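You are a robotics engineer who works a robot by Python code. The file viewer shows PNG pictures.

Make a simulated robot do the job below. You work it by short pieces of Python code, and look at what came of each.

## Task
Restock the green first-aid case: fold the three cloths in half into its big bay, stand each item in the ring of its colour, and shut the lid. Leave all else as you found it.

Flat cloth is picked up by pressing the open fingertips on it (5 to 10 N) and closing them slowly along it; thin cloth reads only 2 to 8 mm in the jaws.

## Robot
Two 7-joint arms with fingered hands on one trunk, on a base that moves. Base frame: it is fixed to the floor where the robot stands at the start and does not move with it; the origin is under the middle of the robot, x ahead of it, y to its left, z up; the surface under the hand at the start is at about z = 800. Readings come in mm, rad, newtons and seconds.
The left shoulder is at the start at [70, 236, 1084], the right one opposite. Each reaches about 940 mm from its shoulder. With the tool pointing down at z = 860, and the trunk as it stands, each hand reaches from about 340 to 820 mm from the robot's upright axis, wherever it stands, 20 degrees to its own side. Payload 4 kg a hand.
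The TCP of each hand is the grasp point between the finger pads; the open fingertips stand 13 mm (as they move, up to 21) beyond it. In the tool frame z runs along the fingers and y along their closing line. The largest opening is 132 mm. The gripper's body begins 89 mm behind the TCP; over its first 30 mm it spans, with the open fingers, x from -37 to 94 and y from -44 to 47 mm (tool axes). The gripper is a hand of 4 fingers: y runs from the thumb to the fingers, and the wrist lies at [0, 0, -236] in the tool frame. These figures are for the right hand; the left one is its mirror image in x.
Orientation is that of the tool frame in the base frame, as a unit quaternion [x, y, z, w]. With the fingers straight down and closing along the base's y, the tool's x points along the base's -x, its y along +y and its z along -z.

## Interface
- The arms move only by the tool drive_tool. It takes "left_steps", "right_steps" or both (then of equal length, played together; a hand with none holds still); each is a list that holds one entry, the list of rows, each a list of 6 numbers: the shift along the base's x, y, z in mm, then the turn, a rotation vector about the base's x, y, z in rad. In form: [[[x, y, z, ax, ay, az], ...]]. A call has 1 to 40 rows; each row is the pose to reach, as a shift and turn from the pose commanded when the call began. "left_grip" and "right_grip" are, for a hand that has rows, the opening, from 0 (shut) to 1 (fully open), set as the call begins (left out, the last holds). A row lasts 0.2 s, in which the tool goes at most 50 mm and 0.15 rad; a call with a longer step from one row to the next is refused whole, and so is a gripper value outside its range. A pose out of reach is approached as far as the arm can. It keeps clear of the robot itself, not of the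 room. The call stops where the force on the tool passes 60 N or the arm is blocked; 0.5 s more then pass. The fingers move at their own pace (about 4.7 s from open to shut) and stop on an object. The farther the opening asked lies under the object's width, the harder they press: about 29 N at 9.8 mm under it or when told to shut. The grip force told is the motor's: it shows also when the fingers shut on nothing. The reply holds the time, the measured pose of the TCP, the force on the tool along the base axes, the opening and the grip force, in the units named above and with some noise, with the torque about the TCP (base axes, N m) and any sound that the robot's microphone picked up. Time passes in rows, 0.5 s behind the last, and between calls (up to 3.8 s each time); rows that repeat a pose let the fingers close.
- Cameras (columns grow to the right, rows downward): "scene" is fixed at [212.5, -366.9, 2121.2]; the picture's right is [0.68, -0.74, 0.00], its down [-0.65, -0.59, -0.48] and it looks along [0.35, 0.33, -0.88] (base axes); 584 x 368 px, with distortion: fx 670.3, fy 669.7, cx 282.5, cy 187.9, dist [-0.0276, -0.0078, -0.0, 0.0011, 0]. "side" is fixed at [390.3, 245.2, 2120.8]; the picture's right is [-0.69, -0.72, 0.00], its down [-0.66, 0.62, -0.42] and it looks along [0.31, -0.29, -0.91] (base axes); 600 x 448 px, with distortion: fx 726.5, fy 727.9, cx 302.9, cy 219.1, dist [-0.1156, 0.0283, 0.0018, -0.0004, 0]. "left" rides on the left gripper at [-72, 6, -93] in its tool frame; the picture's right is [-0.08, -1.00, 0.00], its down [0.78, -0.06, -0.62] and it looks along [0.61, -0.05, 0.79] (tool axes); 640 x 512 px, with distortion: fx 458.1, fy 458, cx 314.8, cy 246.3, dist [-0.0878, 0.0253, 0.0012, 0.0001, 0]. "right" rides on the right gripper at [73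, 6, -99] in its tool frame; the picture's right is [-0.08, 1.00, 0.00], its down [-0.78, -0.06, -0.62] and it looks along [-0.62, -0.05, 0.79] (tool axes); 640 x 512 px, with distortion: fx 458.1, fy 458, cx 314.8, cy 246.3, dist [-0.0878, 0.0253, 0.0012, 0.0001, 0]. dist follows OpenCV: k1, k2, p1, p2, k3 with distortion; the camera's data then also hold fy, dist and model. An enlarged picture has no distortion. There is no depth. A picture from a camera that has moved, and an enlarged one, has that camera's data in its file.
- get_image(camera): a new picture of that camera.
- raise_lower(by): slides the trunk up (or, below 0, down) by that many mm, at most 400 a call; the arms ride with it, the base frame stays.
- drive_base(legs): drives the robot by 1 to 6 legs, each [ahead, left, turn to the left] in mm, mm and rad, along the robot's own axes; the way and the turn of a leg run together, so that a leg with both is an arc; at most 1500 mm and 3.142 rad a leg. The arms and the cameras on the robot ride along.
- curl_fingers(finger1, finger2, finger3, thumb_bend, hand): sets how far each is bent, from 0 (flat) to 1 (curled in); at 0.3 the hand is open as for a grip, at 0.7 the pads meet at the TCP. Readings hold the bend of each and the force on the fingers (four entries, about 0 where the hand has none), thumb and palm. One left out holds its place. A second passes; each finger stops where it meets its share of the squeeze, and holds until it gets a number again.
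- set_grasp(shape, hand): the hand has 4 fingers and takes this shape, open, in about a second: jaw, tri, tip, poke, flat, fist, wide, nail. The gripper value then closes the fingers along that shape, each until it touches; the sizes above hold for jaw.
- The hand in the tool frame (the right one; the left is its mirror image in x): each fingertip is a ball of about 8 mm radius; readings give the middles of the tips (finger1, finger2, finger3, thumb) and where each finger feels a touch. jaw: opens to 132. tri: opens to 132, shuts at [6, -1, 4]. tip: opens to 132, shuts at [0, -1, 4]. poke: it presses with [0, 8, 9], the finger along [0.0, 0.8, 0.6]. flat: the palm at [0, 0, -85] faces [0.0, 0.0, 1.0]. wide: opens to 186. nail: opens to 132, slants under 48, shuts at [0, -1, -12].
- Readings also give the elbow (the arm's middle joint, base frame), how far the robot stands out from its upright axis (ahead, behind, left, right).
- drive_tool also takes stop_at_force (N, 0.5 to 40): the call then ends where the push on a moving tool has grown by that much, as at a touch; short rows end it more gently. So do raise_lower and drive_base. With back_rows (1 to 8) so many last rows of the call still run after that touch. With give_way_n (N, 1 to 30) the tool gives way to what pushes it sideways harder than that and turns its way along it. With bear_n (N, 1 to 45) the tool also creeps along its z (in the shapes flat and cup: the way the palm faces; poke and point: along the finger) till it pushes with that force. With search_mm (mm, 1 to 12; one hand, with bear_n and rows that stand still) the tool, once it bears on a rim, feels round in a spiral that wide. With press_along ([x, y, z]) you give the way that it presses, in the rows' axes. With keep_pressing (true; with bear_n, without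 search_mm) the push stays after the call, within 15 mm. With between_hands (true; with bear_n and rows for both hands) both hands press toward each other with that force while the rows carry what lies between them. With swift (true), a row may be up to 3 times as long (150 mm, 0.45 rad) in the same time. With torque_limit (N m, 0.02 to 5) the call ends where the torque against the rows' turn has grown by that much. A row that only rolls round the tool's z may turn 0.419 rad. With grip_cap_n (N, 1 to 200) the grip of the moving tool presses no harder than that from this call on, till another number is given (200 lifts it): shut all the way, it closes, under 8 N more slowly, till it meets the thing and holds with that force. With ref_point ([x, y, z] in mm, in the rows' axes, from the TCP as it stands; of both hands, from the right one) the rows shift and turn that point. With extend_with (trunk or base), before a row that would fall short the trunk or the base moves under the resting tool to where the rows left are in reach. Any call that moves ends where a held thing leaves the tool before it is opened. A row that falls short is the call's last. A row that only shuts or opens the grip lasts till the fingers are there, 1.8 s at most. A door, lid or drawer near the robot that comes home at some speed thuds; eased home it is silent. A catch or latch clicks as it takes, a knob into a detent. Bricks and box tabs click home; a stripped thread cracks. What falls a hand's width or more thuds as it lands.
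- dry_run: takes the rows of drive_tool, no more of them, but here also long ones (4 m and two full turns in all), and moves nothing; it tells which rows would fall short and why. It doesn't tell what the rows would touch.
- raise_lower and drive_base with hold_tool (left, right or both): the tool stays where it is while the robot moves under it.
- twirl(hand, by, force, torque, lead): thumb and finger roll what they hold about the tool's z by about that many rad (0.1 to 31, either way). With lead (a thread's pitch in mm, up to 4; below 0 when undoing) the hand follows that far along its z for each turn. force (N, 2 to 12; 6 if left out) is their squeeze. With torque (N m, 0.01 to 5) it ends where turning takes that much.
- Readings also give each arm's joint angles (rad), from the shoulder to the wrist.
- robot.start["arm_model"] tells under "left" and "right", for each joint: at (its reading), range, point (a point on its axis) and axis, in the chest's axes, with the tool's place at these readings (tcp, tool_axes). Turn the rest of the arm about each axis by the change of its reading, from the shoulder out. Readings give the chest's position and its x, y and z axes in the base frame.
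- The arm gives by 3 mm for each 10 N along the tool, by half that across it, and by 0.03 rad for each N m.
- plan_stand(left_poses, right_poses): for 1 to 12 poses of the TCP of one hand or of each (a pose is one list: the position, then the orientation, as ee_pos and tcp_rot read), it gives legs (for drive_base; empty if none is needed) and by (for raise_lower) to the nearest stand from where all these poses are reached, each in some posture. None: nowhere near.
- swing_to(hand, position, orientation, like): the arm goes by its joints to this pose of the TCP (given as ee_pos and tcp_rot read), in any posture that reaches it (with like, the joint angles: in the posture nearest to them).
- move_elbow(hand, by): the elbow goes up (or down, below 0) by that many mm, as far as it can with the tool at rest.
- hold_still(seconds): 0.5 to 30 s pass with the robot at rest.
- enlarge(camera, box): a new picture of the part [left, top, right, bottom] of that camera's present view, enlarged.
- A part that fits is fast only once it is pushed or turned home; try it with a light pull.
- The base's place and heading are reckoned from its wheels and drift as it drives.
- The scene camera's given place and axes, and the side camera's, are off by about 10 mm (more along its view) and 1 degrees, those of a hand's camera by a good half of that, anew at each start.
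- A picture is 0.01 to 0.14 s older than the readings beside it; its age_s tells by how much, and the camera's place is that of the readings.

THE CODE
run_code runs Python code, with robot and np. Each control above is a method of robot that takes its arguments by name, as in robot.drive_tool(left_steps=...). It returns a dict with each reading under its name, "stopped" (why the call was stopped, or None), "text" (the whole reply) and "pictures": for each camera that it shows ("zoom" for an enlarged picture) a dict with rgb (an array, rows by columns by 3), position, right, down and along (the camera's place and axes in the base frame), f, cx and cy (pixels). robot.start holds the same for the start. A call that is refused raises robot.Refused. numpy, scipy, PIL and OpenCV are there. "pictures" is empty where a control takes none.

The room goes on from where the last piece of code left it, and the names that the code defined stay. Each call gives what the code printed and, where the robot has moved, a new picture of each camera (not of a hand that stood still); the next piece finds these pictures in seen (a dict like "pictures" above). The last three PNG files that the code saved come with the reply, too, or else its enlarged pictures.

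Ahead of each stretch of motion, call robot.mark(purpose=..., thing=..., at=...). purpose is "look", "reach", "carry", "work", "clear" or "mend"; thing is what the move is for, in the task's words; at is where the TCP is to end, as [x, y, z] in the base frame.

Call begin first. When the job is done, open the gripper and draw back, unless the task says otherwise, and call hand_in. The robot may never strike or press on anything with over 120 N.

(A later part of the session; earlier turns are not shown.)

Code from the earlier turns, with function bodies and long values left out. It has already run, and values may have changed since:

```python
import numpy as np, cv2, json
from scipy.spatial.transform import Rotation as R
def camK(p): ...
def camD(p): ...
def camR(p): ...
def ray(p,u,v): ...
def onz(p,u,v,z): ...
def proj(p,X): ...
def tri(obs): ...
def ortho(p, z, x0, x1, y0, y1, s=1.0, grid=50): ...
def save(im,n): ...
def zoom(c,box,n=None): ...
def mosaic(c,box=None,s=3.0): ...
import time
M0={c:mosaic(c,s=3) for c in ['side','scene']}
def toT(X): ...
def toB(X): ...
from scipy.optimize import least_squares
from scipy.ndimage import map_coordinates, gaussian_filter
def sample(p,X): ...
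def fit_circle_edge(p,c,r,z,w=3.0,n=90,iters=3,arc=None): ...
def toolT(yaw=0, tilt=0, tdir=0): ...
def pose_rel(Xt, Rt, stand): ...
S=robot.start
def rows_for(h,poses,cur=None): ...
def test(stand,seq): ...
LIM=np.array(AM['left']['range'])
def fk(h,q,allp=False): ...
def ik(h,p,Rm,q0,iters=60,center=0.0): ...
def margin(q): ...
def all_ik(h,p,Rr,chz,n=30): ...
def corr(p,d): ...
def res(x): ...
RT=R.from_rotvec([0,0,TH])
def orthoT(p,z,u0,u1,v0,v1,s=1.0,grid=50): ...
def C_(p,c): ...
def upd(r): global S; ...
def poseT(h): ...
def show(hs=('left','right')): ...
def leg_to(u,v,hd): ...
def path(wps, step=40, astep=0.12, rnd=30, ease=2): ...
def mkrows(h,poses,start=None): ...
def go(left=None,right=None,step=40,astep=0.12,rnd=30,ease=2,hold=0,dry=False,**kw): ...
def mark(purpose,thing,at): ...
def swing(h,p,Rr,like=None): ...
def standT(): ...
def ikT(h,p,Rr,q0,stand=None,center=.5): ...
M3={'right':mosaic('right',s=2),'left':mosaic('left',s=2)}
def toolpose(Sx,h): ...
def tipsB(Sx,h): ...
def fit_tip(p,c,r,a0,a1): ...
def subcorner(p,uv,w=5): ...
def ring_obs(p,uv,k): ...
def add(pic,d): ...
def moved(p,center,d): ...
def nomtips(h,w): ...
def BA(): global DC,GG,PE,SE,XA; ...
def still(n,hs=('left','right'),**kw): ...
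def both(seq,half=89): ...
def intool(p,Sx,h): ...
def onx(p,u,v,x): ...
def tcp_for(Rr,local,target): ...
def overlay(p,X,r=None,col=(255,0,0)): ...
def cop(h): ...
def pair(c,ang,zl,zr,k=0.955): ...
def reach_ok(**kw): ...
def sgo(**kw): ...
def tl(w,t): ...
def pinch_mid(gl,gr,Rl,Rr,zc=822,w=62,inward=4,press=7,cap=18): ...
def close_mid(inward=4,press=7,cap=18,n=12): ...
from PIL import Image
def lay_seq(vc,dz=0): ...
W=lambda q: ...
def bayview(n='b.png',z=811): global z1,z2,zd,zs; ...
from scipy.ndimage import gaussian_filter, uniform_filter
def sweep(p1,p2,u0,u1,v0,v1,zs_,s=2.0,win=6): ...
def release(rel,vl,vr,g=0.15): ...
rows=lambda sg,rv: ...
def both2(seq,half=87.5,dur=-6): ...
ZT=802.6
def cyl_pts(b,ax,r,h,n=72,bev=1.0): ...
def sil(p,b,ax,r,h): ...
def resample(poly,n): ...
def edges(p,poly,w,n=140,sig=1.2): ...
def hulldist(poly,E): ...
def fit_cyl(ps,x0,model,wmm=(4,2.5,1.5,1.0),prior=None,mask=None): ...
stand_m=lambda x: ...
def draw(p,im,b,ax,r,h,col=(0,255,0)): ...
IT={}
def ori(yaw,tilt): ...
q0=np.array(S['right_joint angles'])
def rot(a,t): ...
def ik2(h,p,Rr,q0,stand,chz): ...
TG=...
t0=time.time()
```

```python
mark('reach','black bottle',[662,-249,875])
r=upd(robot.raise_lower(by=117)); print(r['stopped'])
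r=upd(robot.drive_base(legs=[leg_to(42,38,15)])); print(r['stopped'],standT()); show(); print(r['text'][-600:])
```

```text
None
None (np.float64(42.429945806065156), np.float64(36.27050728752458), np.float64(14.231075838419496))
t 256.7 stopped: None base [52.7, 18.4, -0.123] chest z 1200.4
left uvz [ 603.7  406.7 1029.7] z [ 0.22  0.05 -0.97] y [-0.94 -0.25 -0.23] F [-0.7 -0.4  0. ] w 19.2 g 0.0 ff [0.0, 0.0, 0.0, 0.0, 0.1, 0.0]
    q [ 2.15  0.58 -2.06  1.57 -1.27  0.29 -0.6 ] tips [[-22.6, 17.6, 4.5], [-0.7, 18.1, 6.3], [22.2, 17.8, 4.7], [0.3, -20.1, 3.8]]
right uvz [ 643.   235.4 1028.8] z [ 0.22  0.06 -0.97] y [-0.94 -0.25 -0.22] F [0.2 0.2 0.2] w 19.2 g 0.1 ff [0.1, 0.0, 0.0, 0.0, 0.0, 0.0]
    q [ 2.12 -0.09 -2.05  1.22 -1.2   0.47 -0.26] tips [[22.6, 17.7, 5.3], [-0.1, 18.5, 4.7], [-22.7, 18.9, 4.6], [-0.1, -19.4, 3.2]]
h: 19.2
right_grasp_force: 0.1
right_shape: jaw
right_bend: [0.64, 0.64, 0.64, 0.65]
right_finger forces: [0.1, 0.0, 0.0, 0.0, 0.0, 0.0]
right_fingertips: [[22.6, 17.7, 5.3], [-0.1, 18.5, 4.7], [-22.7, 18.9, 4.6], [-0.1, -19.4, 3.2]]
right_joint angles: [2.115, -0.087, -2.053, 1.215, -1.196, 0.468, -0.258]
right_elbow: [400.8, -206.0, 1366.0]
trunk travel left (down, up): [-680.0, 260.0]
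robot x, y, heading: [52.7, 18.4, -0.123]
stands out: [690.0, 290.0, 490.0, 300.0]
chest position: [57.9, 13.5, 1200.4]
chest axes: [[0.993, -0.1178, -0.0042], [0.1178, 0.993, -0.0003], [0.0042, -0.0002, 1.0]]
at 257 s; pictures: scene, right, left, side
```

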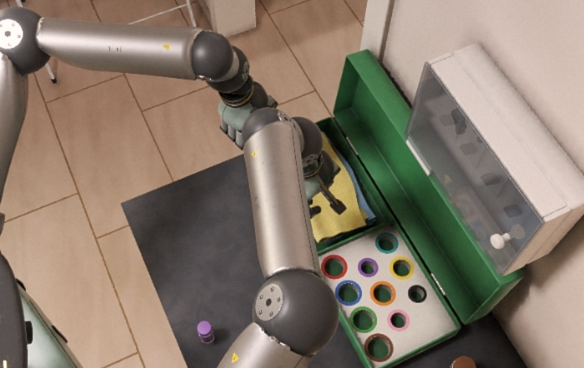

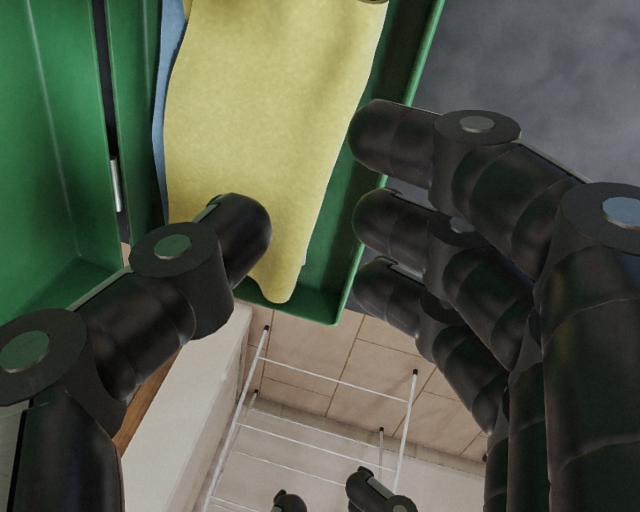

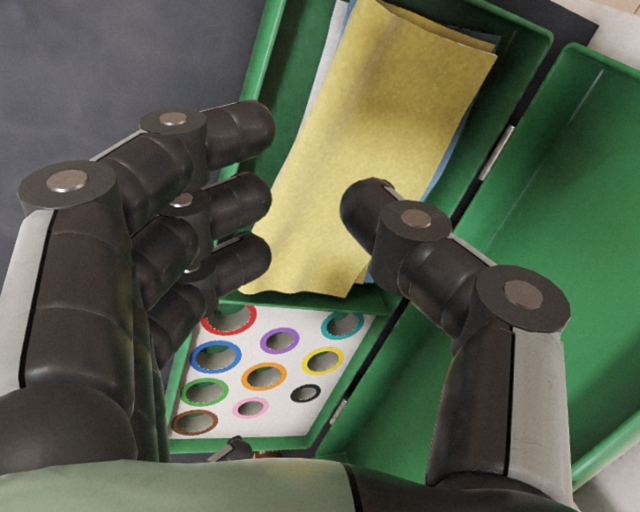

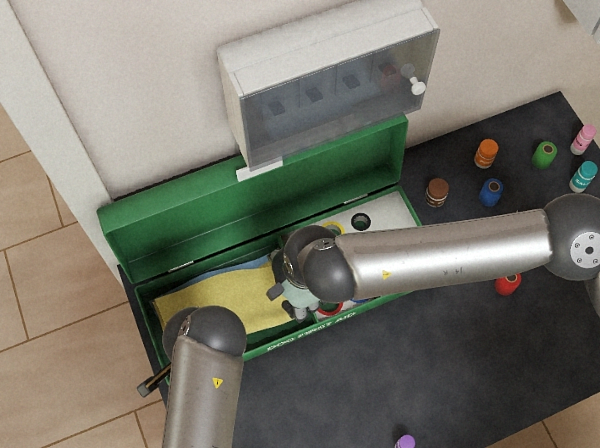

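```python
RC=dict(teal=(779.5,164.65,24.45),yellow=(779.8,102.65,25.45),black=(780.15,40.6,19.45),purple=(717.65,133.3,21.45),orange=(718.0,71.3,26.45),pink=(718.2,9.3,22.45),red=(655.55,164.0,27.45),blue=(655.85,102.0,27.45),green=(656.1,40.0,27.45),brown=(656.45,-22.0,28.45)); ZR=828.7
def ringpos(n,x):
    c=np.array(RC[n][:2])-[718,71]; a=x[3]/100; return np.r_[np.array([[np.cos(a),-np.sin(a)],[np.sin(a),np.cos(a)]])@c+[718,71]+x[:2],ZR+x[2]]
def ring_edges(p,c,r,w,n=72):
    th=np.linspace(0,2*np.pi,n,endpoint=False); rr=np.arange(r-w,r+w+.01,0.1)
    X=np.stack([c[0]+np.outer(np.cos(th),rr),c[1]+np.outer(np.sin(th),rr),np.full((n,len(rr)),c[2])],-1)
    uv=proj(p,RT.apply(X.reshape(-1,3))); im=p['rgb']; H,W_=im.shape[:2]
    Sm=np.stack([map_coordinates(im[...,k].astype(np.float32),[uv[:,1],uv[:,0]],order=1,mode='nearest') for k in range(3)],-1).reshape(n,-1,3)
    ins=((uv[:,0]>4)&(uv[:,0]<W_-4)&(uv[:,1]>4)&(uv[:,1]<H-4)).reshape(n,-1).all(1)
    Sm=gaussian_filter(Sm,(0,2,0)); G=np.linalg.norm(np.gradient(Sm,axis=1),axis=2); k=G.argmax(1)
    out=Sm[:,-1]; foam=(out.min(1)>70)&(out.max(1)-out.min(1)<0.3*out.max(1))
    ok=ins&foam&(k>2)&(k<len(rr)-3)&(G.max(1)>1.5)
    return X[np.arange(n),k][ok]
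def fit_rings(p,names,x0,ws=(4,2,1.2),sig=(8,8,3,0.6)):
    x=np.array(x0,float); o=toT(p['position'])
    for w in ws:
        E={n:ring_edges(p,ringpos(n,x),RC[n][2],w) for n in names}
        def res(y):
            out=[]
            for n in names:
                c=ringpos(n,y); d=E[n]-o; Q=o+d*((c[2]-o[2])/d[:,2:3]); out.append(np.hypot(*(Q-c)[:,:2].T)-RC[n][2])
            return np.concatenate(out+[(y-np.array(x0))/np.array(sig)*0.6])
        s=least_squares(res,x,loss='cauchy',f_scale=0.25); x=s.x
    return x,int((np.abs(s.fun)<0.35).sum()),len(s.fun),E
def draw_rings(p,im,names,x,col=(255,0,255)):
    th=np.linspace(0,2*np.pi,60)
    for n in names:
        c=ringpos(n,x)
        for r in (RC[n][2],RC[n][2]-6.55):
            q=proj(p,RT.apply(c+np.stack([r*np.cos(th),r*np.sin(th),0*th],1)))
            if (q>-5000).all(): cv2.polylines(im,[np.round(q*8).astype(np.int32)],True,col,1,cv2.LINE_AA,3)
ML=C_(mosaic('left',[160,295,390,450],4),'left')
best=max((fit_rings(ML,list(RC),[a_,b_,0,0]) for a_ in (-6,0,6) for b_ in (-6,0,6)),key=lambda t:t[1]); print(best[:3])
im=ML['rgb'].copy(); draw_rings(ML,im,list(RC),best[0]); save(im,'a.png'); XL=best[0]
```

```text
(array([ -1.92, -10.76,   0.95,  -0.99]), 576, 638)
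at 257 s; pictures: a.png
```

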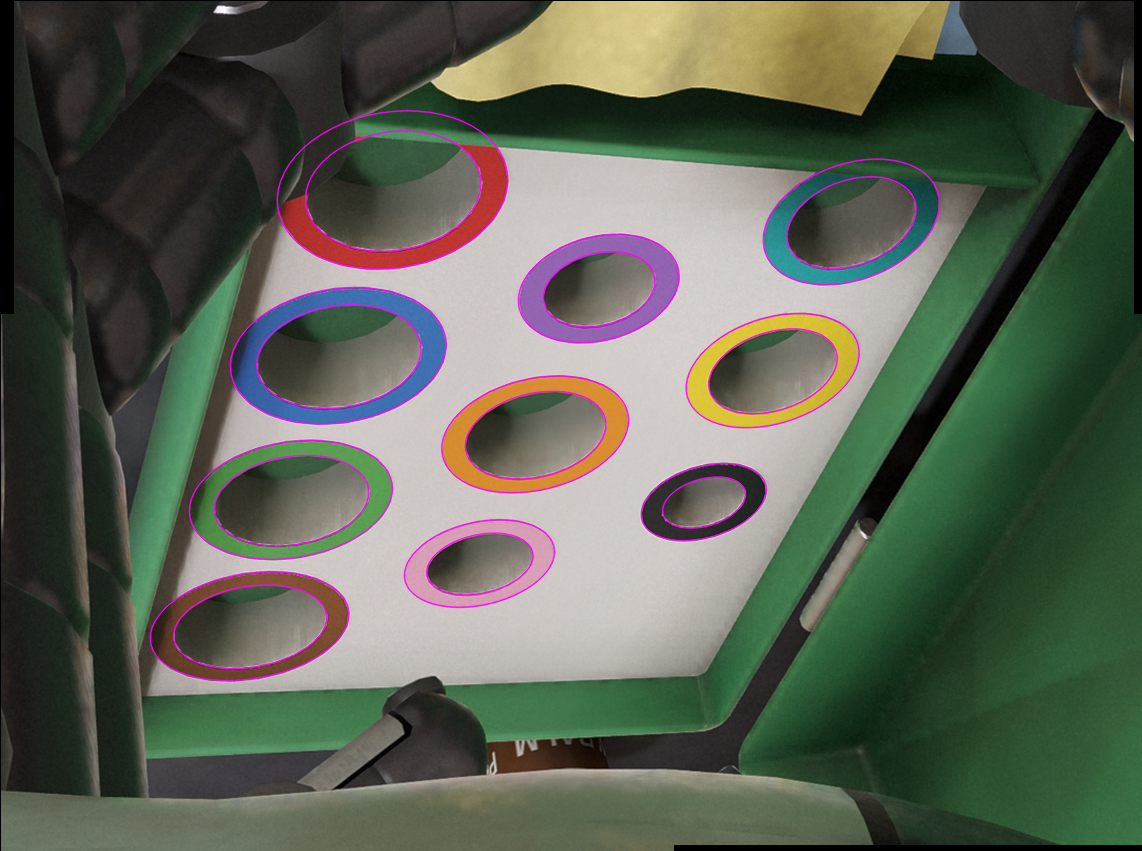

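```python
XR=XL.copy()
def W2T(uv,x=None):
    x=XR if x is None else x; c=np.array(uv[:2],float)-[718,71]; a=x[3]/100
    return np.array([[np.cos(a),-np.sin(a)],[np.sin(a),np.cos(a)]])@c+[718,71]+x[:2]
RAD={n:RC[n][2]-7.45 for n in RC}; print(RAD)
GL=np.array([0,-1,4.5])
def above(n,yaw,tilt,gh,back=48,uv=None):
    Rr=ori(yaw,tilt); c=np.r_[W2T(IT[n]) if uv is None else uv,ZT+gh]; return tcp_for(Rr,GL,c)-Rr.apply([0,0,back]),Rr
def hpic(box=None,s=2.0): return C_(mosaic('right',box or [170,0,470,330],s),'right')
def notfinger(p,E):
    ok=np.ones(len(E),bool); o,Rr=poseT('right')
    for i,t in enumerate(S['right_fingertips']):
        t=np.array(t,float); sg=-1 if i==3 else 1
        for k in np.linspace(0,1,5):
            c=toB(o+Rr.apply(t+k*np.array([0,sg*22,-20]))); q=proj(p,c)[0]; rad=p['f']*10.5/abs((c-p['position'])@np.array(p['along']))
            ok&=np.linalg.norm(E-q,axis=1)>rad
    return ok
def see_item(n,name='a.png',span=8):
    global PI
    PI=hpic(); c=W2T(IT[n]); r=RAD[n]; h=IT[n][3]
    pri=lambda x:np.array([(x[2]-r)*3,(x[3]-h)*0.2])
    c_=[fit_cyl([PI],[c[0]+a_,c[1]+b_,r,h],stand_m,wmm=(4,2,1),prior=pri,mask=notfinger) for a_,b_ in ((0,0),(span/2,0),(-span/2,0),(0,span/2),(0,-span/2))]
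    x,q,m=max(c_,key=lambda t:t[1]*t[2]); im=PI['rgb'].copy(); draw(PI,im,*stand_m(x)); save(im,name); print(n,'seen',x.round(2),round(q,2),m,'expected',c.round(1)); return x
p,Rr=above('black',0,15,55)
mark('reach','black bottle',p+Rr.apply([0,0,48]))
sgo(right=[([630,-130,965],ori(25,15)),(p-Rr.apply([0,0,25]),Rr),(p,Rr)],step=42,astep=0.14,rnd=40,ease=3,right_grip=(24+20)/132); show(('right',))
xb=see_item('black')
```

```text
{'teal': 17.0, 'yellow': 18.0, 'black': 12.0, 'purple': 14.0, 'orange': 19.0, 'pink': 15.0, 'red': 20.0, 'blue': 20.0, 'green': 20.0, 'brown': 21.0}
t 261.2 stopped: None base [52.6, 18.3, -0.121] chest z 1200.3
right uvz [ 643.4 -257.2  908.6] z [ 0.26  0.   -0.97] y [-0.  1. -0.] F [ 0.4 -0.1  0.2] w 42.8 g 0.0 ff [0.0, 0.0, 0.0, 0.1, 0.0, 0.1]
    q [ 2.05  1.28 -2.11  1.97 -1.29 -0.11  0.92] tips [[23.1, 30.7, 5.4], [0.1, 29.8, 4.9], [-22.8, 29.9, 4.7], [0.3, -30.6, 3.4]]
black seen [ 658.91 -255.18   11.82   73.58] 0.83 141 expected [ 657.4 -259.4]
at 261 s; pictures: scene, right, side, a.png
```

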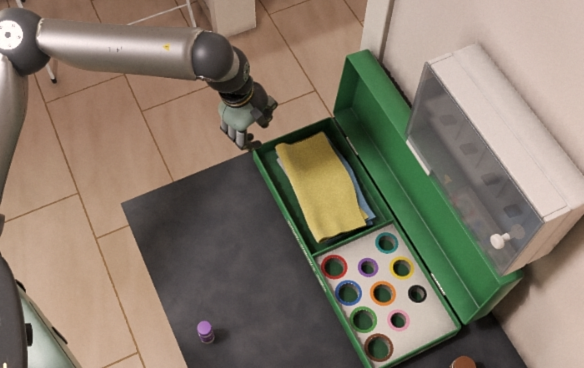

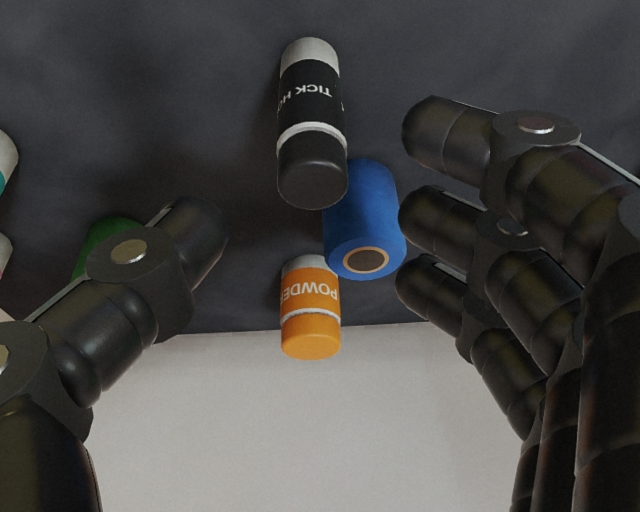

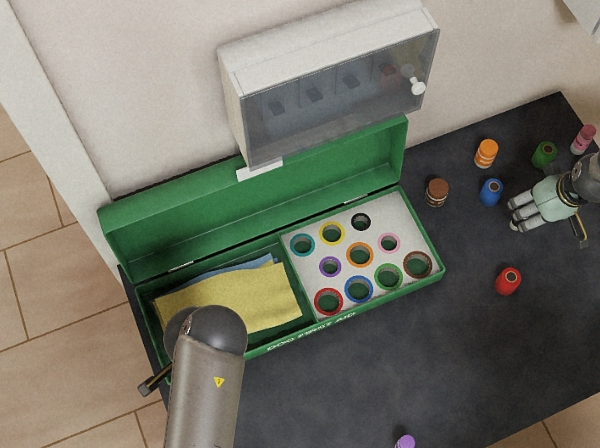

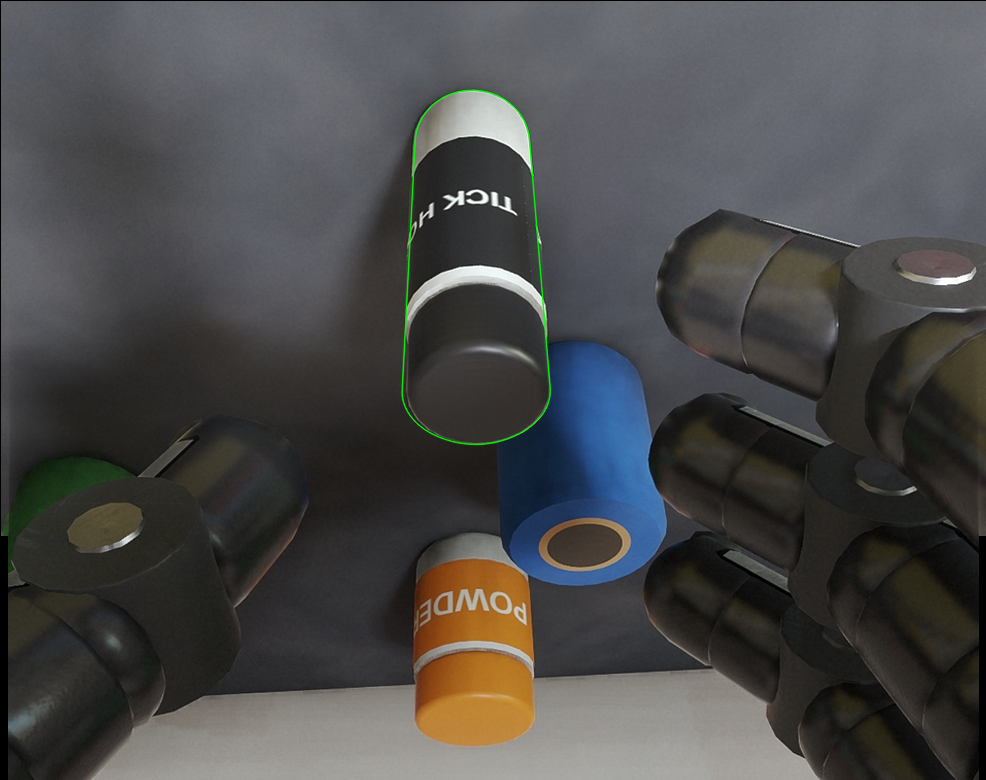

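```python
def draw_tips(p,im):
    o,Rr=poseT('right')
    for t in S['right_fingertips']:
        c=toB(o+Rr.apply(t)); q=proj(p,c)[0]; cv2.circle(im,(int(q[0]),int(q[1])),int(p['f']*8/abs((c-p['position'])@np.array(p['along']))),(255,255,0),1)
Rg=ori(0,15); gh=55
pg=tcp_for(Rg,[0,-0.4,4.5],[xb[0],xb[1],ZT+gh])
mark('reach','black bottle',pg)
sgo(right=[(pg-Rg.apply([0,0,22]),Rg),(pg,Rg)],step=16,rnd=8,ease=2); show(('right',)); print(pg)
PA=hpic(); SA=dict(S)
pri=lambda x:np.array([(x[2]-12)*3,(x[3]-73.6)*0.2])
xa,q,m=fit_cyl([PA],xb,stand_m,wmm=(2,1),prior=pri,mask=notfinger); print(xa,q,m)
o,Rr=poseT('right'); print('axis at tip level, tool frame',Rr.inv().apply(np.array([xa[0],xa[1],ZT+gh])-o).round(2))
im=PA['rgb'].copy(); draw(PA,im,*stand_m(xa)); draw_tips(PA,im); save(im,'a.png')
```

```text
t 262.5 stopped: None base [52.6, 18.3, -0.121] chest z 1200.4
right uvz [ 658.  -254.4  861.8] z [ 0.26 -0.   -0.97] y [ 0.01  1.   -0.  ] F [0.1 0.  0.1] w 42.8 g 0.0 ff [0.0, 0.0, 0.1, 0.1, 0.0, 0.1]
    q [ 1.97  1.22 -2.18  1.9  -1.15 -0.15  0.89] tips [[23.1, 30.7, 5.4], [0.1, 29.8, 4.9], [-22.8, 29.9, 4.7], [0.3, -30.6, 3.4]]
[ 657.75 -254.78  861.95]
[ 658.75 -255.03   11.91   73.24] 0.8368794326241135 141
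axis at tip level, tool frame [ 0.32 -0.65  4.26]
at 263 s; pictures: scene, right, side, a.png
```

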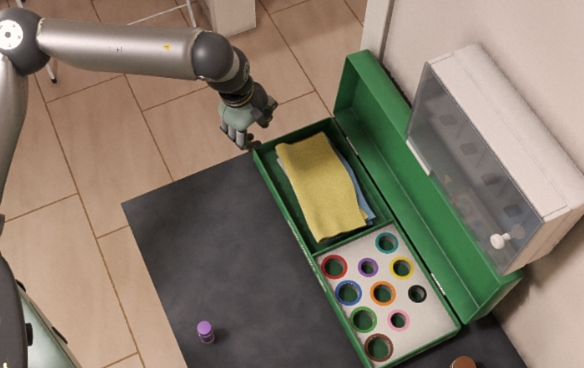

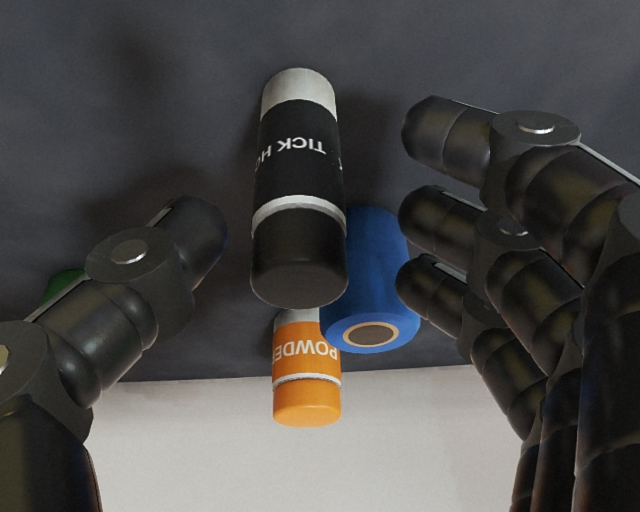

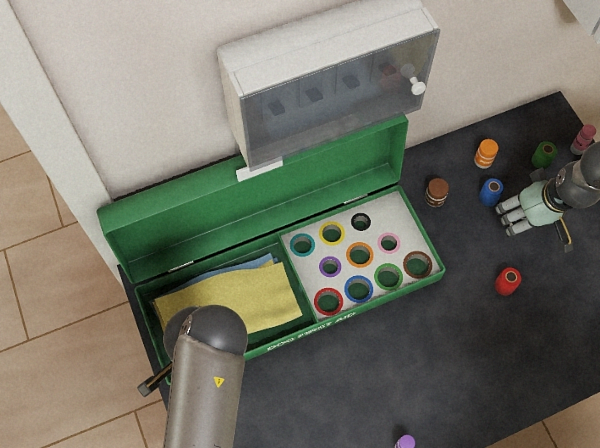

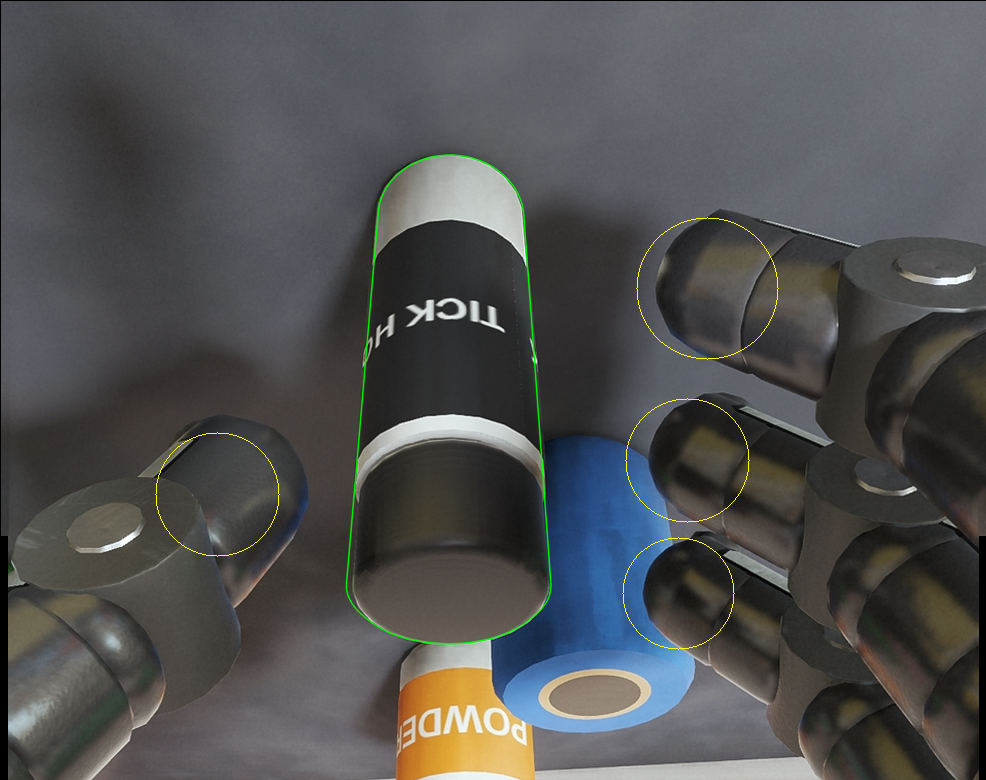

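```python
GLc=np.array([0.4,3.1,4.5])
def shift_close(dv,w,n=6,cap=13):
    rows=[[float(a) for a in np.r_[toB(dv)*min(1,(i+1)/2),0,0,0]] for i in range(n)]
    r=upd(robot.drive_tool(right_steps=[rows],right_grip=w/132,grip_cap_n=cap)); print(r['stopped']); show(('right',))
shift_close(Rr.apply([0,-3.7,0]),24-8)
PB=hpic()
held_m=lambda r,h:(lambda x:(x[:3],np.array([x[3]/100,x[4]/100,1.]),r,h))
x0=np.array([xa[0],xa[1],ZT,0,0])
xh,q,m=fit_cyl([PB],x0,held_m(xa[2],xa[3]),wmm=(2.5,1.5,1),prior=lambda x:np.array([(x[2]-ZT)*3,x[3]*0.2,x[4]*0.2]),mask=notfinger); print(xh.round(2),q,m)
im=PB['rgb'].copy(); draw(PB,im,*held_m(xa[2],xa[3])(xh)); save(im,'a.png')
```

```text
None
t 263.9 stopped: None base [52.6, 18.3, -0.121] chest z 1200.4
right uvz [ 658.4 -258.2  861.6] z [ 0.26 -0.   -0.97] y [0.01 1.   0.  ] F [ 0.2 -0.   0.2] w 18.9 g 9.4 ff [0.1, 5.6, 0.0, 0.0, 5.6, 0.1]
    q [ 1.97  1.23 -2.18  1.89 -1.15 -0.15  0.88] tips [[24.0, 11.6, 3.5], [0.1, 21.3, 6.4], [-22.5, 14.2, 3.2], [0.0, -15.8, 2.0]]
[ 658.36 -258.03  802.6     3.93   10.54] 0.8518518518518519 81
at 264 s; pictures: scene, right, side, a.png
```

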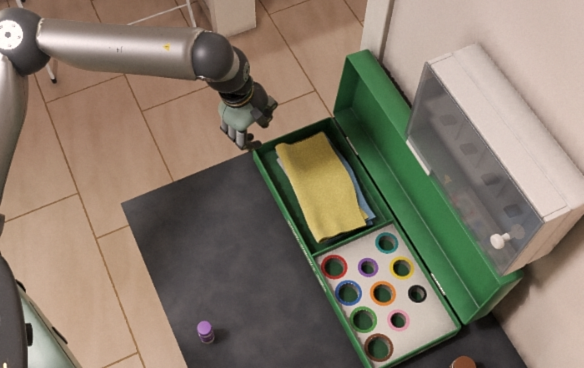

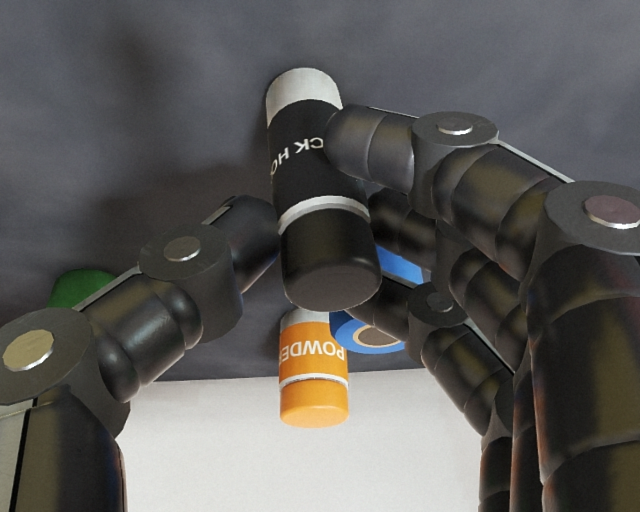

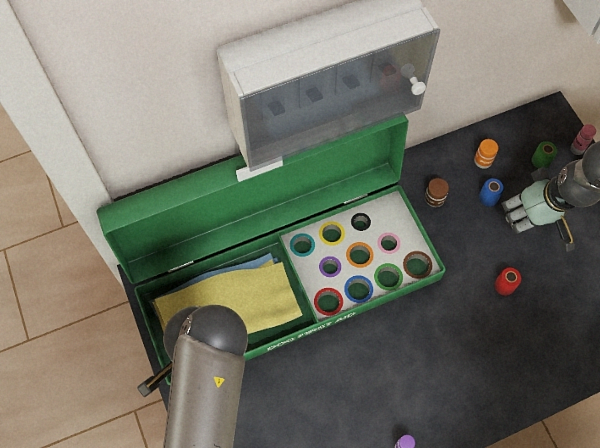

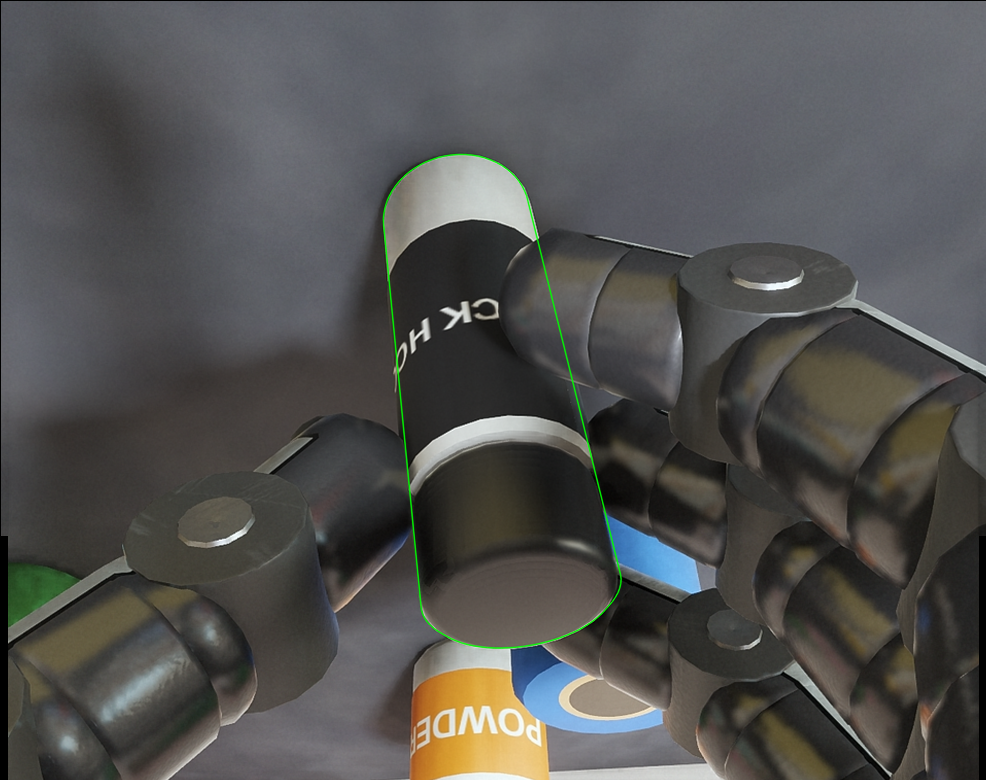

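```python
def to_tool(b,ax):
    o,Rr=poseT('right'); a=np.array(ax,float)/np.linalg.norm(ax); return Rr.inv().apply(np.array(b)-o),Rr.inv().apply(a)
def upright(Rn,aL):
    a=Rn.apply(aL); c=np.cross(a,[0,0,1]); s_=np.linalg.norm(c)
    return R.from_rotvec(c/max(s_,1e-9)*np.arcsin(s_))*Rn
def hold_pose(b,Rn): 
    Ru=upright(Rn,HELD[1]); return (np.array(b,float)-Ru.apply(HELD[0]),Ru)
def joints_T(p,Rr,h='right'):
    cz=S['chest position'][2]; q,e,m=ik2(h,p,Rr,np.array(S[h+'_joint angles']),standT(),cz); t,Rt,P,A_=fk(h,q,True)
    u,v,hd=standT(); Rz=R.from_euler('z',hd,degrees=True); return Rz.apply(P+[3,0,cz])+[u,v,0],q,m
def clear_cab(p,Rr,h='right'):
    P,q,m=joints_T(p,Rr,h); kn=np.r_[W2T((793,-31)),1219]; lo=np.r_[W2T((812,-60)),1115]; hi=np.r_[W2T((907,238)),1320]
    pts=np.vstack([P[4:7],p-Rr.apply([0,0,236]),p-Rr.apply([0,0,170])])
    return round(min(np.linalg.norm(pts-kn,axis=1))-13-55),round(min(np.linalg.norm(pts-np.clip(pts,lo,hi),axis=1))-55),round(m,2)
HELD=to_tool(xh[:3],[xh[3]/100,xh[4]/100,1]); print(HELD)
c=ringpos('black',XR)+[1.5,4,0]
for yaw in (10,20,30):
    ph=hold_pose([c[0],c[1],858],ori(yaw,15)); print(yaw,clear_cab(*ph))
print(joints_T(*ph)[0].round(),ph[0])
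```

```text
(array([15.14,  0.12, 57.02]), array([-0.29,  0.11, -0.95]))
10 (43, 29, np.float64(0.45))
20 (34, 23, np.float64(0.47))
30 (24, 15, np.float64(0.48))
[[ 150. -103. 1201.]
 [ 168. -174. 1201.]
 [ 266. -200. 1225.]
 [ 505. -233. 1269.]
 [ 699.  -36. 1212.]
 [ 733.  -29. 1141.]
 [ 744.  -16. 1089.]] [780.65  26.62 916.61]
at 264 s; pictures: none, as the robot has not moved
```

```python
def see_hover(n,r,h,rings=None,name='a.png',pz=3.0):
    global PH_,XR,HELD
    PH_=hpic([120,0,520,350],2.0); o,Rr=poseT('right')
    b0=o+Rr.apply(HELD[0]); a0=Rr.apply(HELD[1]); x0=np.r_[b0,a0[0]/a0[2]*100,a0[1]/a0[2]*100]
    pri=lambda x:np.array([(x[2]-x0[2])*pz,(x[3]-x0[3])*0.15,(x[4]-x0[4])*0.15])
    xh,q,m=fit_cyl([PH_],x0,held_m(r,h),wmm=(2.5,1.5,1),prior=pri,mask=notfinger)
    names=rings or [k for k in RC if k==n or k not in DONE]
    c_=[fit_rings(PH_,names,XR+[a_,b_,0,0],ws=(3,1.5,1.2),sig=(8,8,2,0.3)) for a_,b_ in (((0,0),) if DONE else ())+((0,0),(4,0),(-4,0),(0,4),(0,-4),(4,4))]
    xr,ng,na,E=max(c_,key=lambda t:t[1]); XR=xr; c=ringpos(n,xr)
    im=PH_['rgb'].copy(); draw(PH_,im,*held_m(r,h)(xh)); draw_rings(PH_,im,names,xr); save(im,name)
    HELD=to_tool(xh[:3],[xh[3]/100,xh[4]/100,1])
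    print('held',xh.round(2),round(q,2),m,'change',(xh-x0).round(2)); print('rings',xr.round(2),ng,na,{k:len(v) for k,v in E.items() if len(v)}); print('ring',c.round(2),'error',(xh[:3]-c).round(2))
    return c
DONE=[]
o,Rr=poseT('right'); b0=o+Rr.apply(HELD[0]); c=ringpos('black',XR)+[1.5,4,0]
wp=[(o+[0,0,30],Rr),hold_pose([665,-225,868],ori(3,15)),hold_pose([700,-45,868],ori(12,15)),hold_pose([c[0]-4,c[1]-2,860],ori(15,15)),hold_pose([c[0],c[1],841],ori(15,15))]
print([clear_cab(*w) for w in wp])
mark('carry','black bottle',hold_pose([c[0],c[1],806],ori(15,15))[0])
sgo(right=wp,step=28,rnd=22,ease=3); show(('right',))
c=see_hover('black',xa[2],xa[3])
```

```text
[(235, 220, np.float64(0.26)), (231, 211, np.float64(0.28)), (107, 102, np.float64(0.42)), (42, 29, np.float64(0.46)), (39, 33, np.float64(0.47))]
t 268.5 stopped: None base [52.6, 18.3, -0.121] chest z 1200.3
right uvz [778.9  26.  899.8] z [ 0.26  0.18 -0.95] y [-0.26  0.96  0.11] F [ 0.2 -0.   0. ] w 17.6 g 5.8 ff [0.0, 3.2, 0.1, 0.0, 3.2, 0.1]
    q [ 1.82  0.5  -2.04  1.33 -0.99  0.13  0.89] tips [[22.9, 14.4, 5.3], [0.8, 19.2, 4.8], [-22.9, 15.0, 5.2], [-0.5, -19.2, 3.9]]
held [779.19  35.41 841.21   0.22  -6.86] 0.75 83 change [-0.53  2.48 -0.    0.81 -6.52]
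rings [-0.85 -5.14 -1.22 -0.45] 129 134 {'teal': 32, 'yellow': 47, 'black': 51}
ring [779.16  35.18 827.48] error [ 0.03  0.22 13.73]
at 269 s; pictures: scene, right, side, a.png
```

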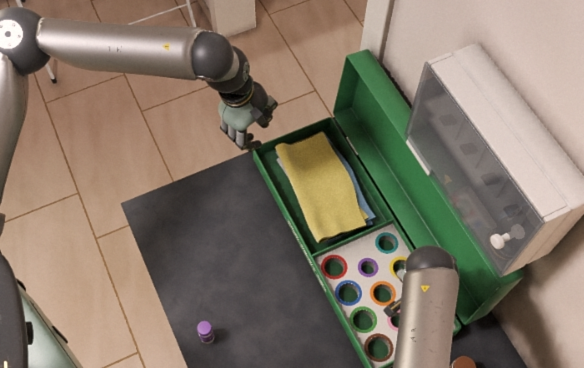

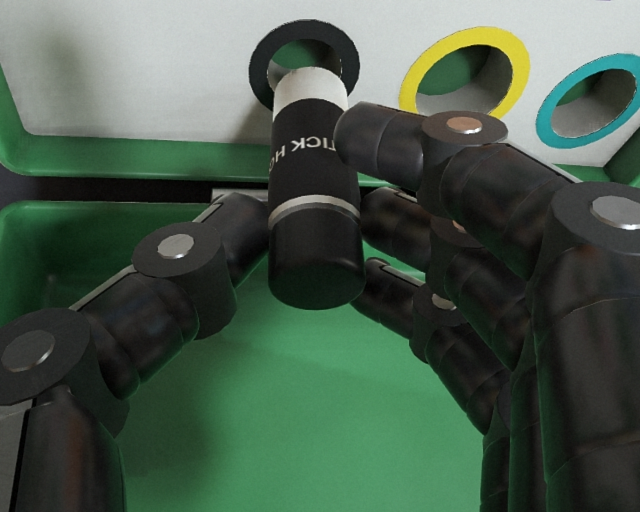

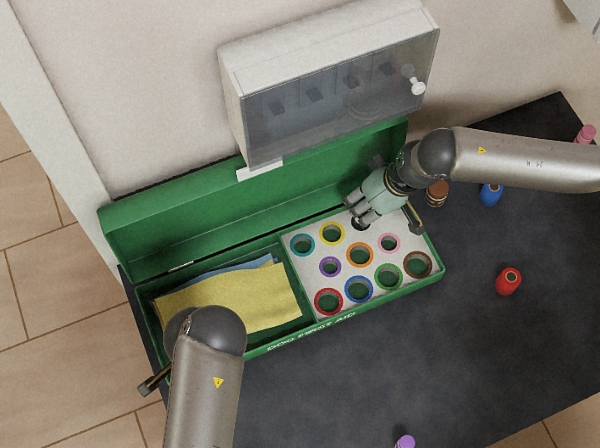

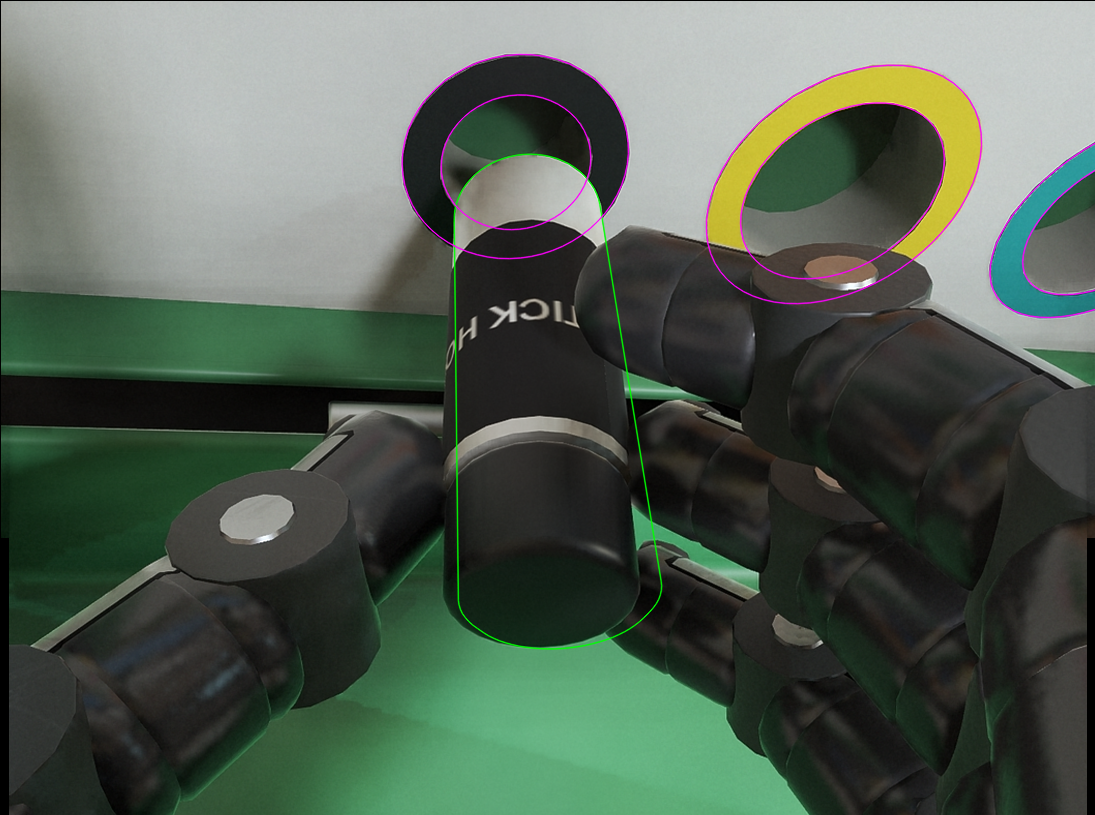

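```python
def fit_held(p,r,h,gh,pz=3.0,starts=((0,0),(0,4),(0,-4),(0,8),(0,-8),(4,0),(-4,0))):
    o,Rr=poseT('right'); tp=np.array(S['right_fingertips']); gy=(tp[1][1]+tp[3][1])/2+3.3
    aL=HELD[1]; g0=HELD[0]+aL*gh; zb=(o+Rr.apply(HELD[0]))[2]; out=[]
    for dx,dy in starts:
        a=aL+np.array([dx,dy,0])/100; a/=np.linalg.norm(a); g=np.array([g0[0],gy,g0[2]])
        b0=o+Rr.apply(g-a*gh); a0=Rr.apply(a); x0=np.r_[b0,a0[0]/a0[2]*100,a0[1]/a0[2]*100]; zg=(o+Rr.apply(g))[2]
        pri=lambda x:np.array([(x[2]+gh/np.linalg.norm([x[3]/100,x[4]/100,1])-zg)*pz,(x[3]-x0[3])*0.05,(x[4]-x0[4])*0.05])
        out.append(fit_cyl([p],x0,held_m(r,h),wmm=(2.5,1.5,1),prior=pri,mask=notfinger))
    return max(out,key=lambda t:t[1]*t[2])
xh,q,m=fit_held(PH_,xa[2],xa[3],55); print(xh.round(2),q,m)
im=PH_['rgb'].copy(); draw(PH_,im,*held_m(xa[2],xa[3])(xh)); save(im,'a.png'); print(to_tool(xh[:3],[xh[3]/100,xh[4]/100,1]))
zz=zoom('left',[230,330,380,450],'b.png')
```

```text
[779.29  35.43 841.16  -0.38  -9.49] 0.8809523809523809 84
(array([15.01,  2.62, 57.4 ]), array([-0.27,  0.02, -0.96]))
at 269 s; pictures: a.png, b.png
```

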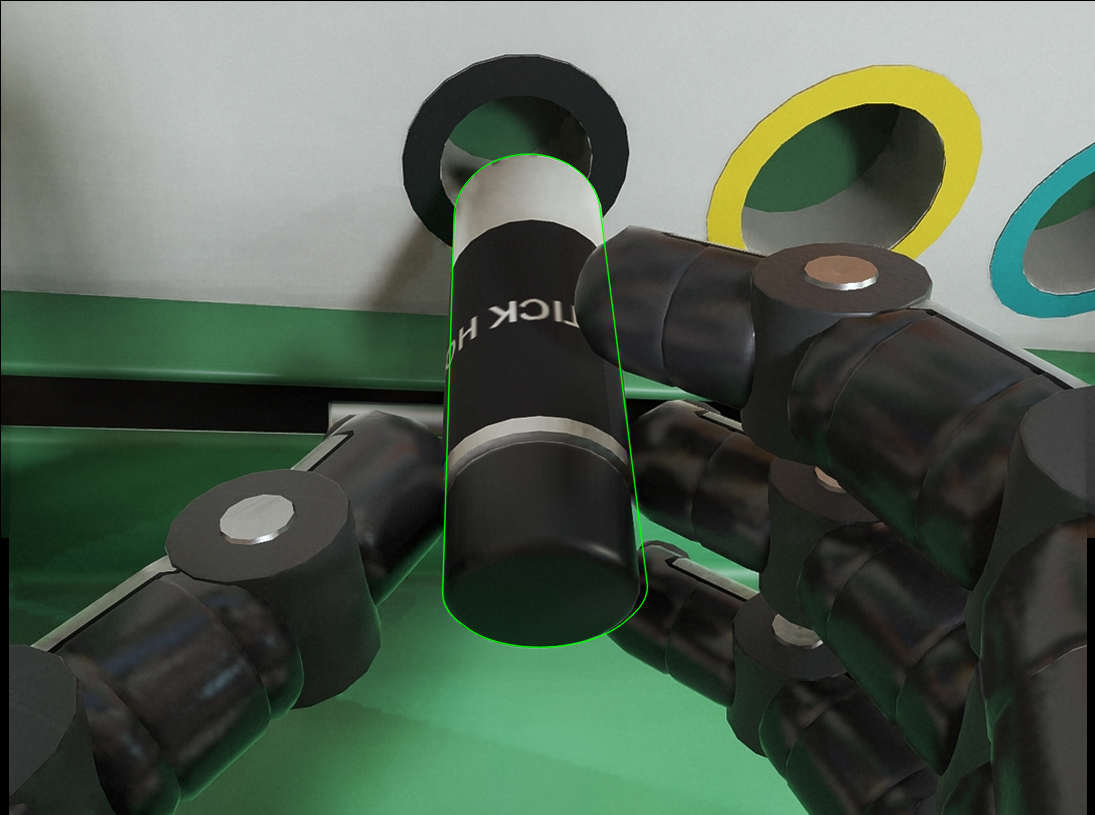

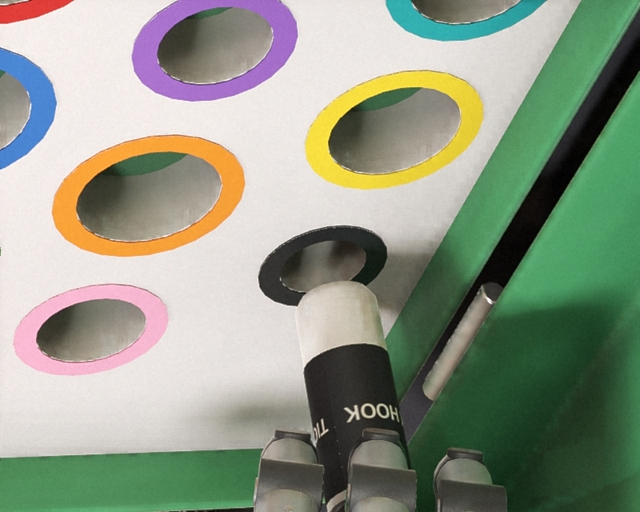

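```python
def reframe(p,xa_,xb_):
    # picture registered with ring fit xa_ -> the frame of ring fit xb_
    da=(xb_[3]-xa_[3])/100; Rz=R.from_euler('z',da); ca=np.r_[np.array([718,71])+xa_[:2],ZR+xa_[2]]; cb=np.r_[np.array([718,71])+xb_[:2],ZR+xb_[2]]
    q=dict(p); q['position']=toB(Rz.apply(toT(p['position'])-ca)+cb)
    for k in ('right','down','along'): q[k]=toB(Rz.apply(toT(p[k])))
    q['left']=True; return q
def lpic():
    global XL
    p=C_(mosaic('left',[160,295,390,450],4),'left'); XL,g_,a_,E=fit_rings(p,[k for k in RC if k not in DONE],XL,ws=(2,1.2),sig=(3,3,0.5,0.2)); return p,g_,a_
def mask2(p,E):
    ok=notfinger(p,E)
    return ok
PL,g_,a_=lpic(); print(XL.round(2),g_,a_); PLr=reframe(PL,XL,XR)
pri=lambda x:np.array([(x[2]-xh[2])*0.3,(x[3]-xh[3])*0.05,(x[4]-xh[4])*0.05])
x2,q,m=fit_cyl([PH_,PLr],xh,held_m(xa[2],xa[3]),wmm=(2,1.5,1),prior=pri,mask=mask2); print(x2.round(2),q,m,'ring',ringpos('black',XR).round(2))
im=PLr['rgb'].copy(); draw(PLr,im,*held_m(xa[2],xa[3])(xh),col=(255,0,0)); draw(PLr,im,*held_m(xa[2],xa[3])(x2)); draw_rings(PLr,im,['black','yellow','pink'],XR)
q_=proj(PLr,toB(x2[:3]))[0].astype(int); save(cv2.resize(im[max(q_[1]-150,0):q_[1]+250,q_[0]-200:q_[0]+200],None,fx=2,fy=2),'a.png')
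```

```text
[ -2.04 -10.92   0.96  -0.96] 561 626
[779.48  35.57 840.96  -0.66  -9.75] 0.8390804597701149 174 ring [779.16  35.18 827.48]
at 269 s; pictures: a.png
```

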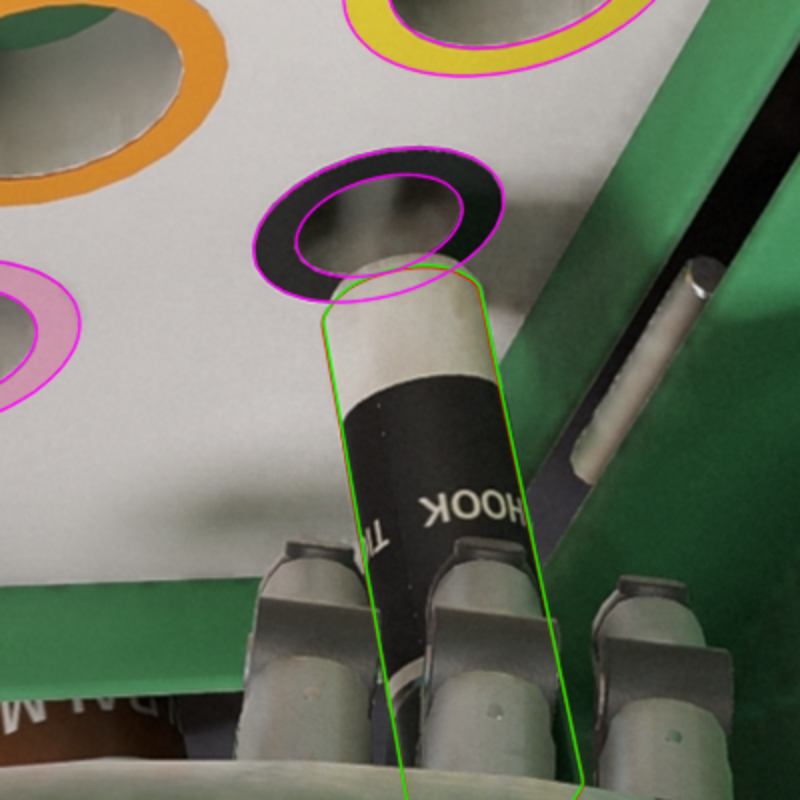

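```python
HELD=to_tool(x2[:3],[x2[3]/100,x2[4]/100,1]); c=ringpos('black',XR)
sgo(right=[hold_pose([c[0],c[1],c[2]+5],ori(15,15))],step=4,astep=0.035,ease=1); show(('right',))
def check(n,r,h,gh,name='a.png',left=True,starts=((0,0),(0,4),(0,-4)),bev=2.0):
    global PH_,XR,HELD
    PH_=hpic([120,0,520,350],2.0)
    names=[k for k in RC if k==n or k not in DONE]
    xr,ng,na,E=max([fit_rings(PH_,names,XR+[a_,b_,0,0],ws=(3,1.5,1.2),sig=(8,8,1.5,0.2)) for a_,b_ in ((0,0),(3,0),(-3,0),(0,3),(0,-3))],key=lambda t:t[1]); XR=xr; c=ringpos(n,xr)
    xh,q,m=fit_held(PH_,r,h,gh,starts=starts); print('single',xh.round(2),round(q,2),m)
    im=PH_['rgb'].copy()
    if left:
        PL,g_,a_=lpic(); PLr=reframe(PL,XL,XR); x1=xh.copy()
        pri=lambda x:np.array([(x[2]-x1[2])*0.5,(x[3]-x1[3])*0.05,(x[4]-x1[4])*0.05])
        xh,q,m=fit_cyl([PH_,PLr],xh,held_m(r,h),wmm=(2,1.5,1),prior=pri,mask=notfinger); print('two   ',xh.round(2),round(q,2),m)
        il=PLr['rgb'].copy(); draw(PLr,il,*held_m(r,h)(xh)); draw_rings(PLr,il,[n],XR); il=cv2.copyMakeBorder(il,200,200,200,200,cv2.BORDER_CONSTANT); q_=proj(PLr,toB(xh[:3]))[0].astype(int)+200
        il=cv2.resize(il[q_[1]-150:q_[1]+200,q_[0]-150:q_[0]+150],(int(im.shape[0]*300/350),im.shape[0]))
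    draw(PH_,im,*held_m(r,h)(xh)); draw_rings(PH_,im,names,xr); save(np.hstack([im,il]) if left else im,name)
    HELD=to_tool(xh[:3],[xh[3]/100,xh[4]/100,1])
    print('rings',xr.round(2),ng,na,{k:len(v) for k,v in E.items() if len(v)}); print('ring',c.round(2),'error',(xh[:3]-c).round(2),'lean %',xh[3:].round(1))
    return c
cyl_pts.__defaults__=(72,2.0)
HELD=(HELD[0]-HELD[1]*1.5,HELD[1])
c=check('black',12.0,75,56.5)
```

```text
t 269.8 stopped: None base [52.6, 18.3, -0.121] chest z 1200.3
right uvz [778.3  31.7 892. ] z [ 0.26  0.08 -0.96] y [-0.26  0.97  0.01] F [ 0.3 -0.1 -0.2] w 17.2 g 4.4 ff [0.1, 4.0, 0.1, 0.1, 4.0, 0.1]
    q [ 1.82  0.4  -2.07  1.26 -1.06  0.13  0.9 ] tips [[22.8, 13.5, 4.6], [-0.6, 18.8, 5.7], [-22.9, 15.0, 5.2], [0.2, -18.2, 3.3]]
single [779.53  34.07 831.03   0.74   3.37] 0.9 82
two    [779.28  34.11 831.93  -2.05   2.85] 0.81 166
rings [-1.07 -5.21 -0.87 -0.25] 115 118 {'teal': 19, 'yellow': 43, 'black': 47, 'orange': 5}
ring [779.    35.24 827.83] error [ 0.28 -1.12  4.11] lean % [-2.   2.8]
at 270 s; pictures: scene, right, side, a.png
```

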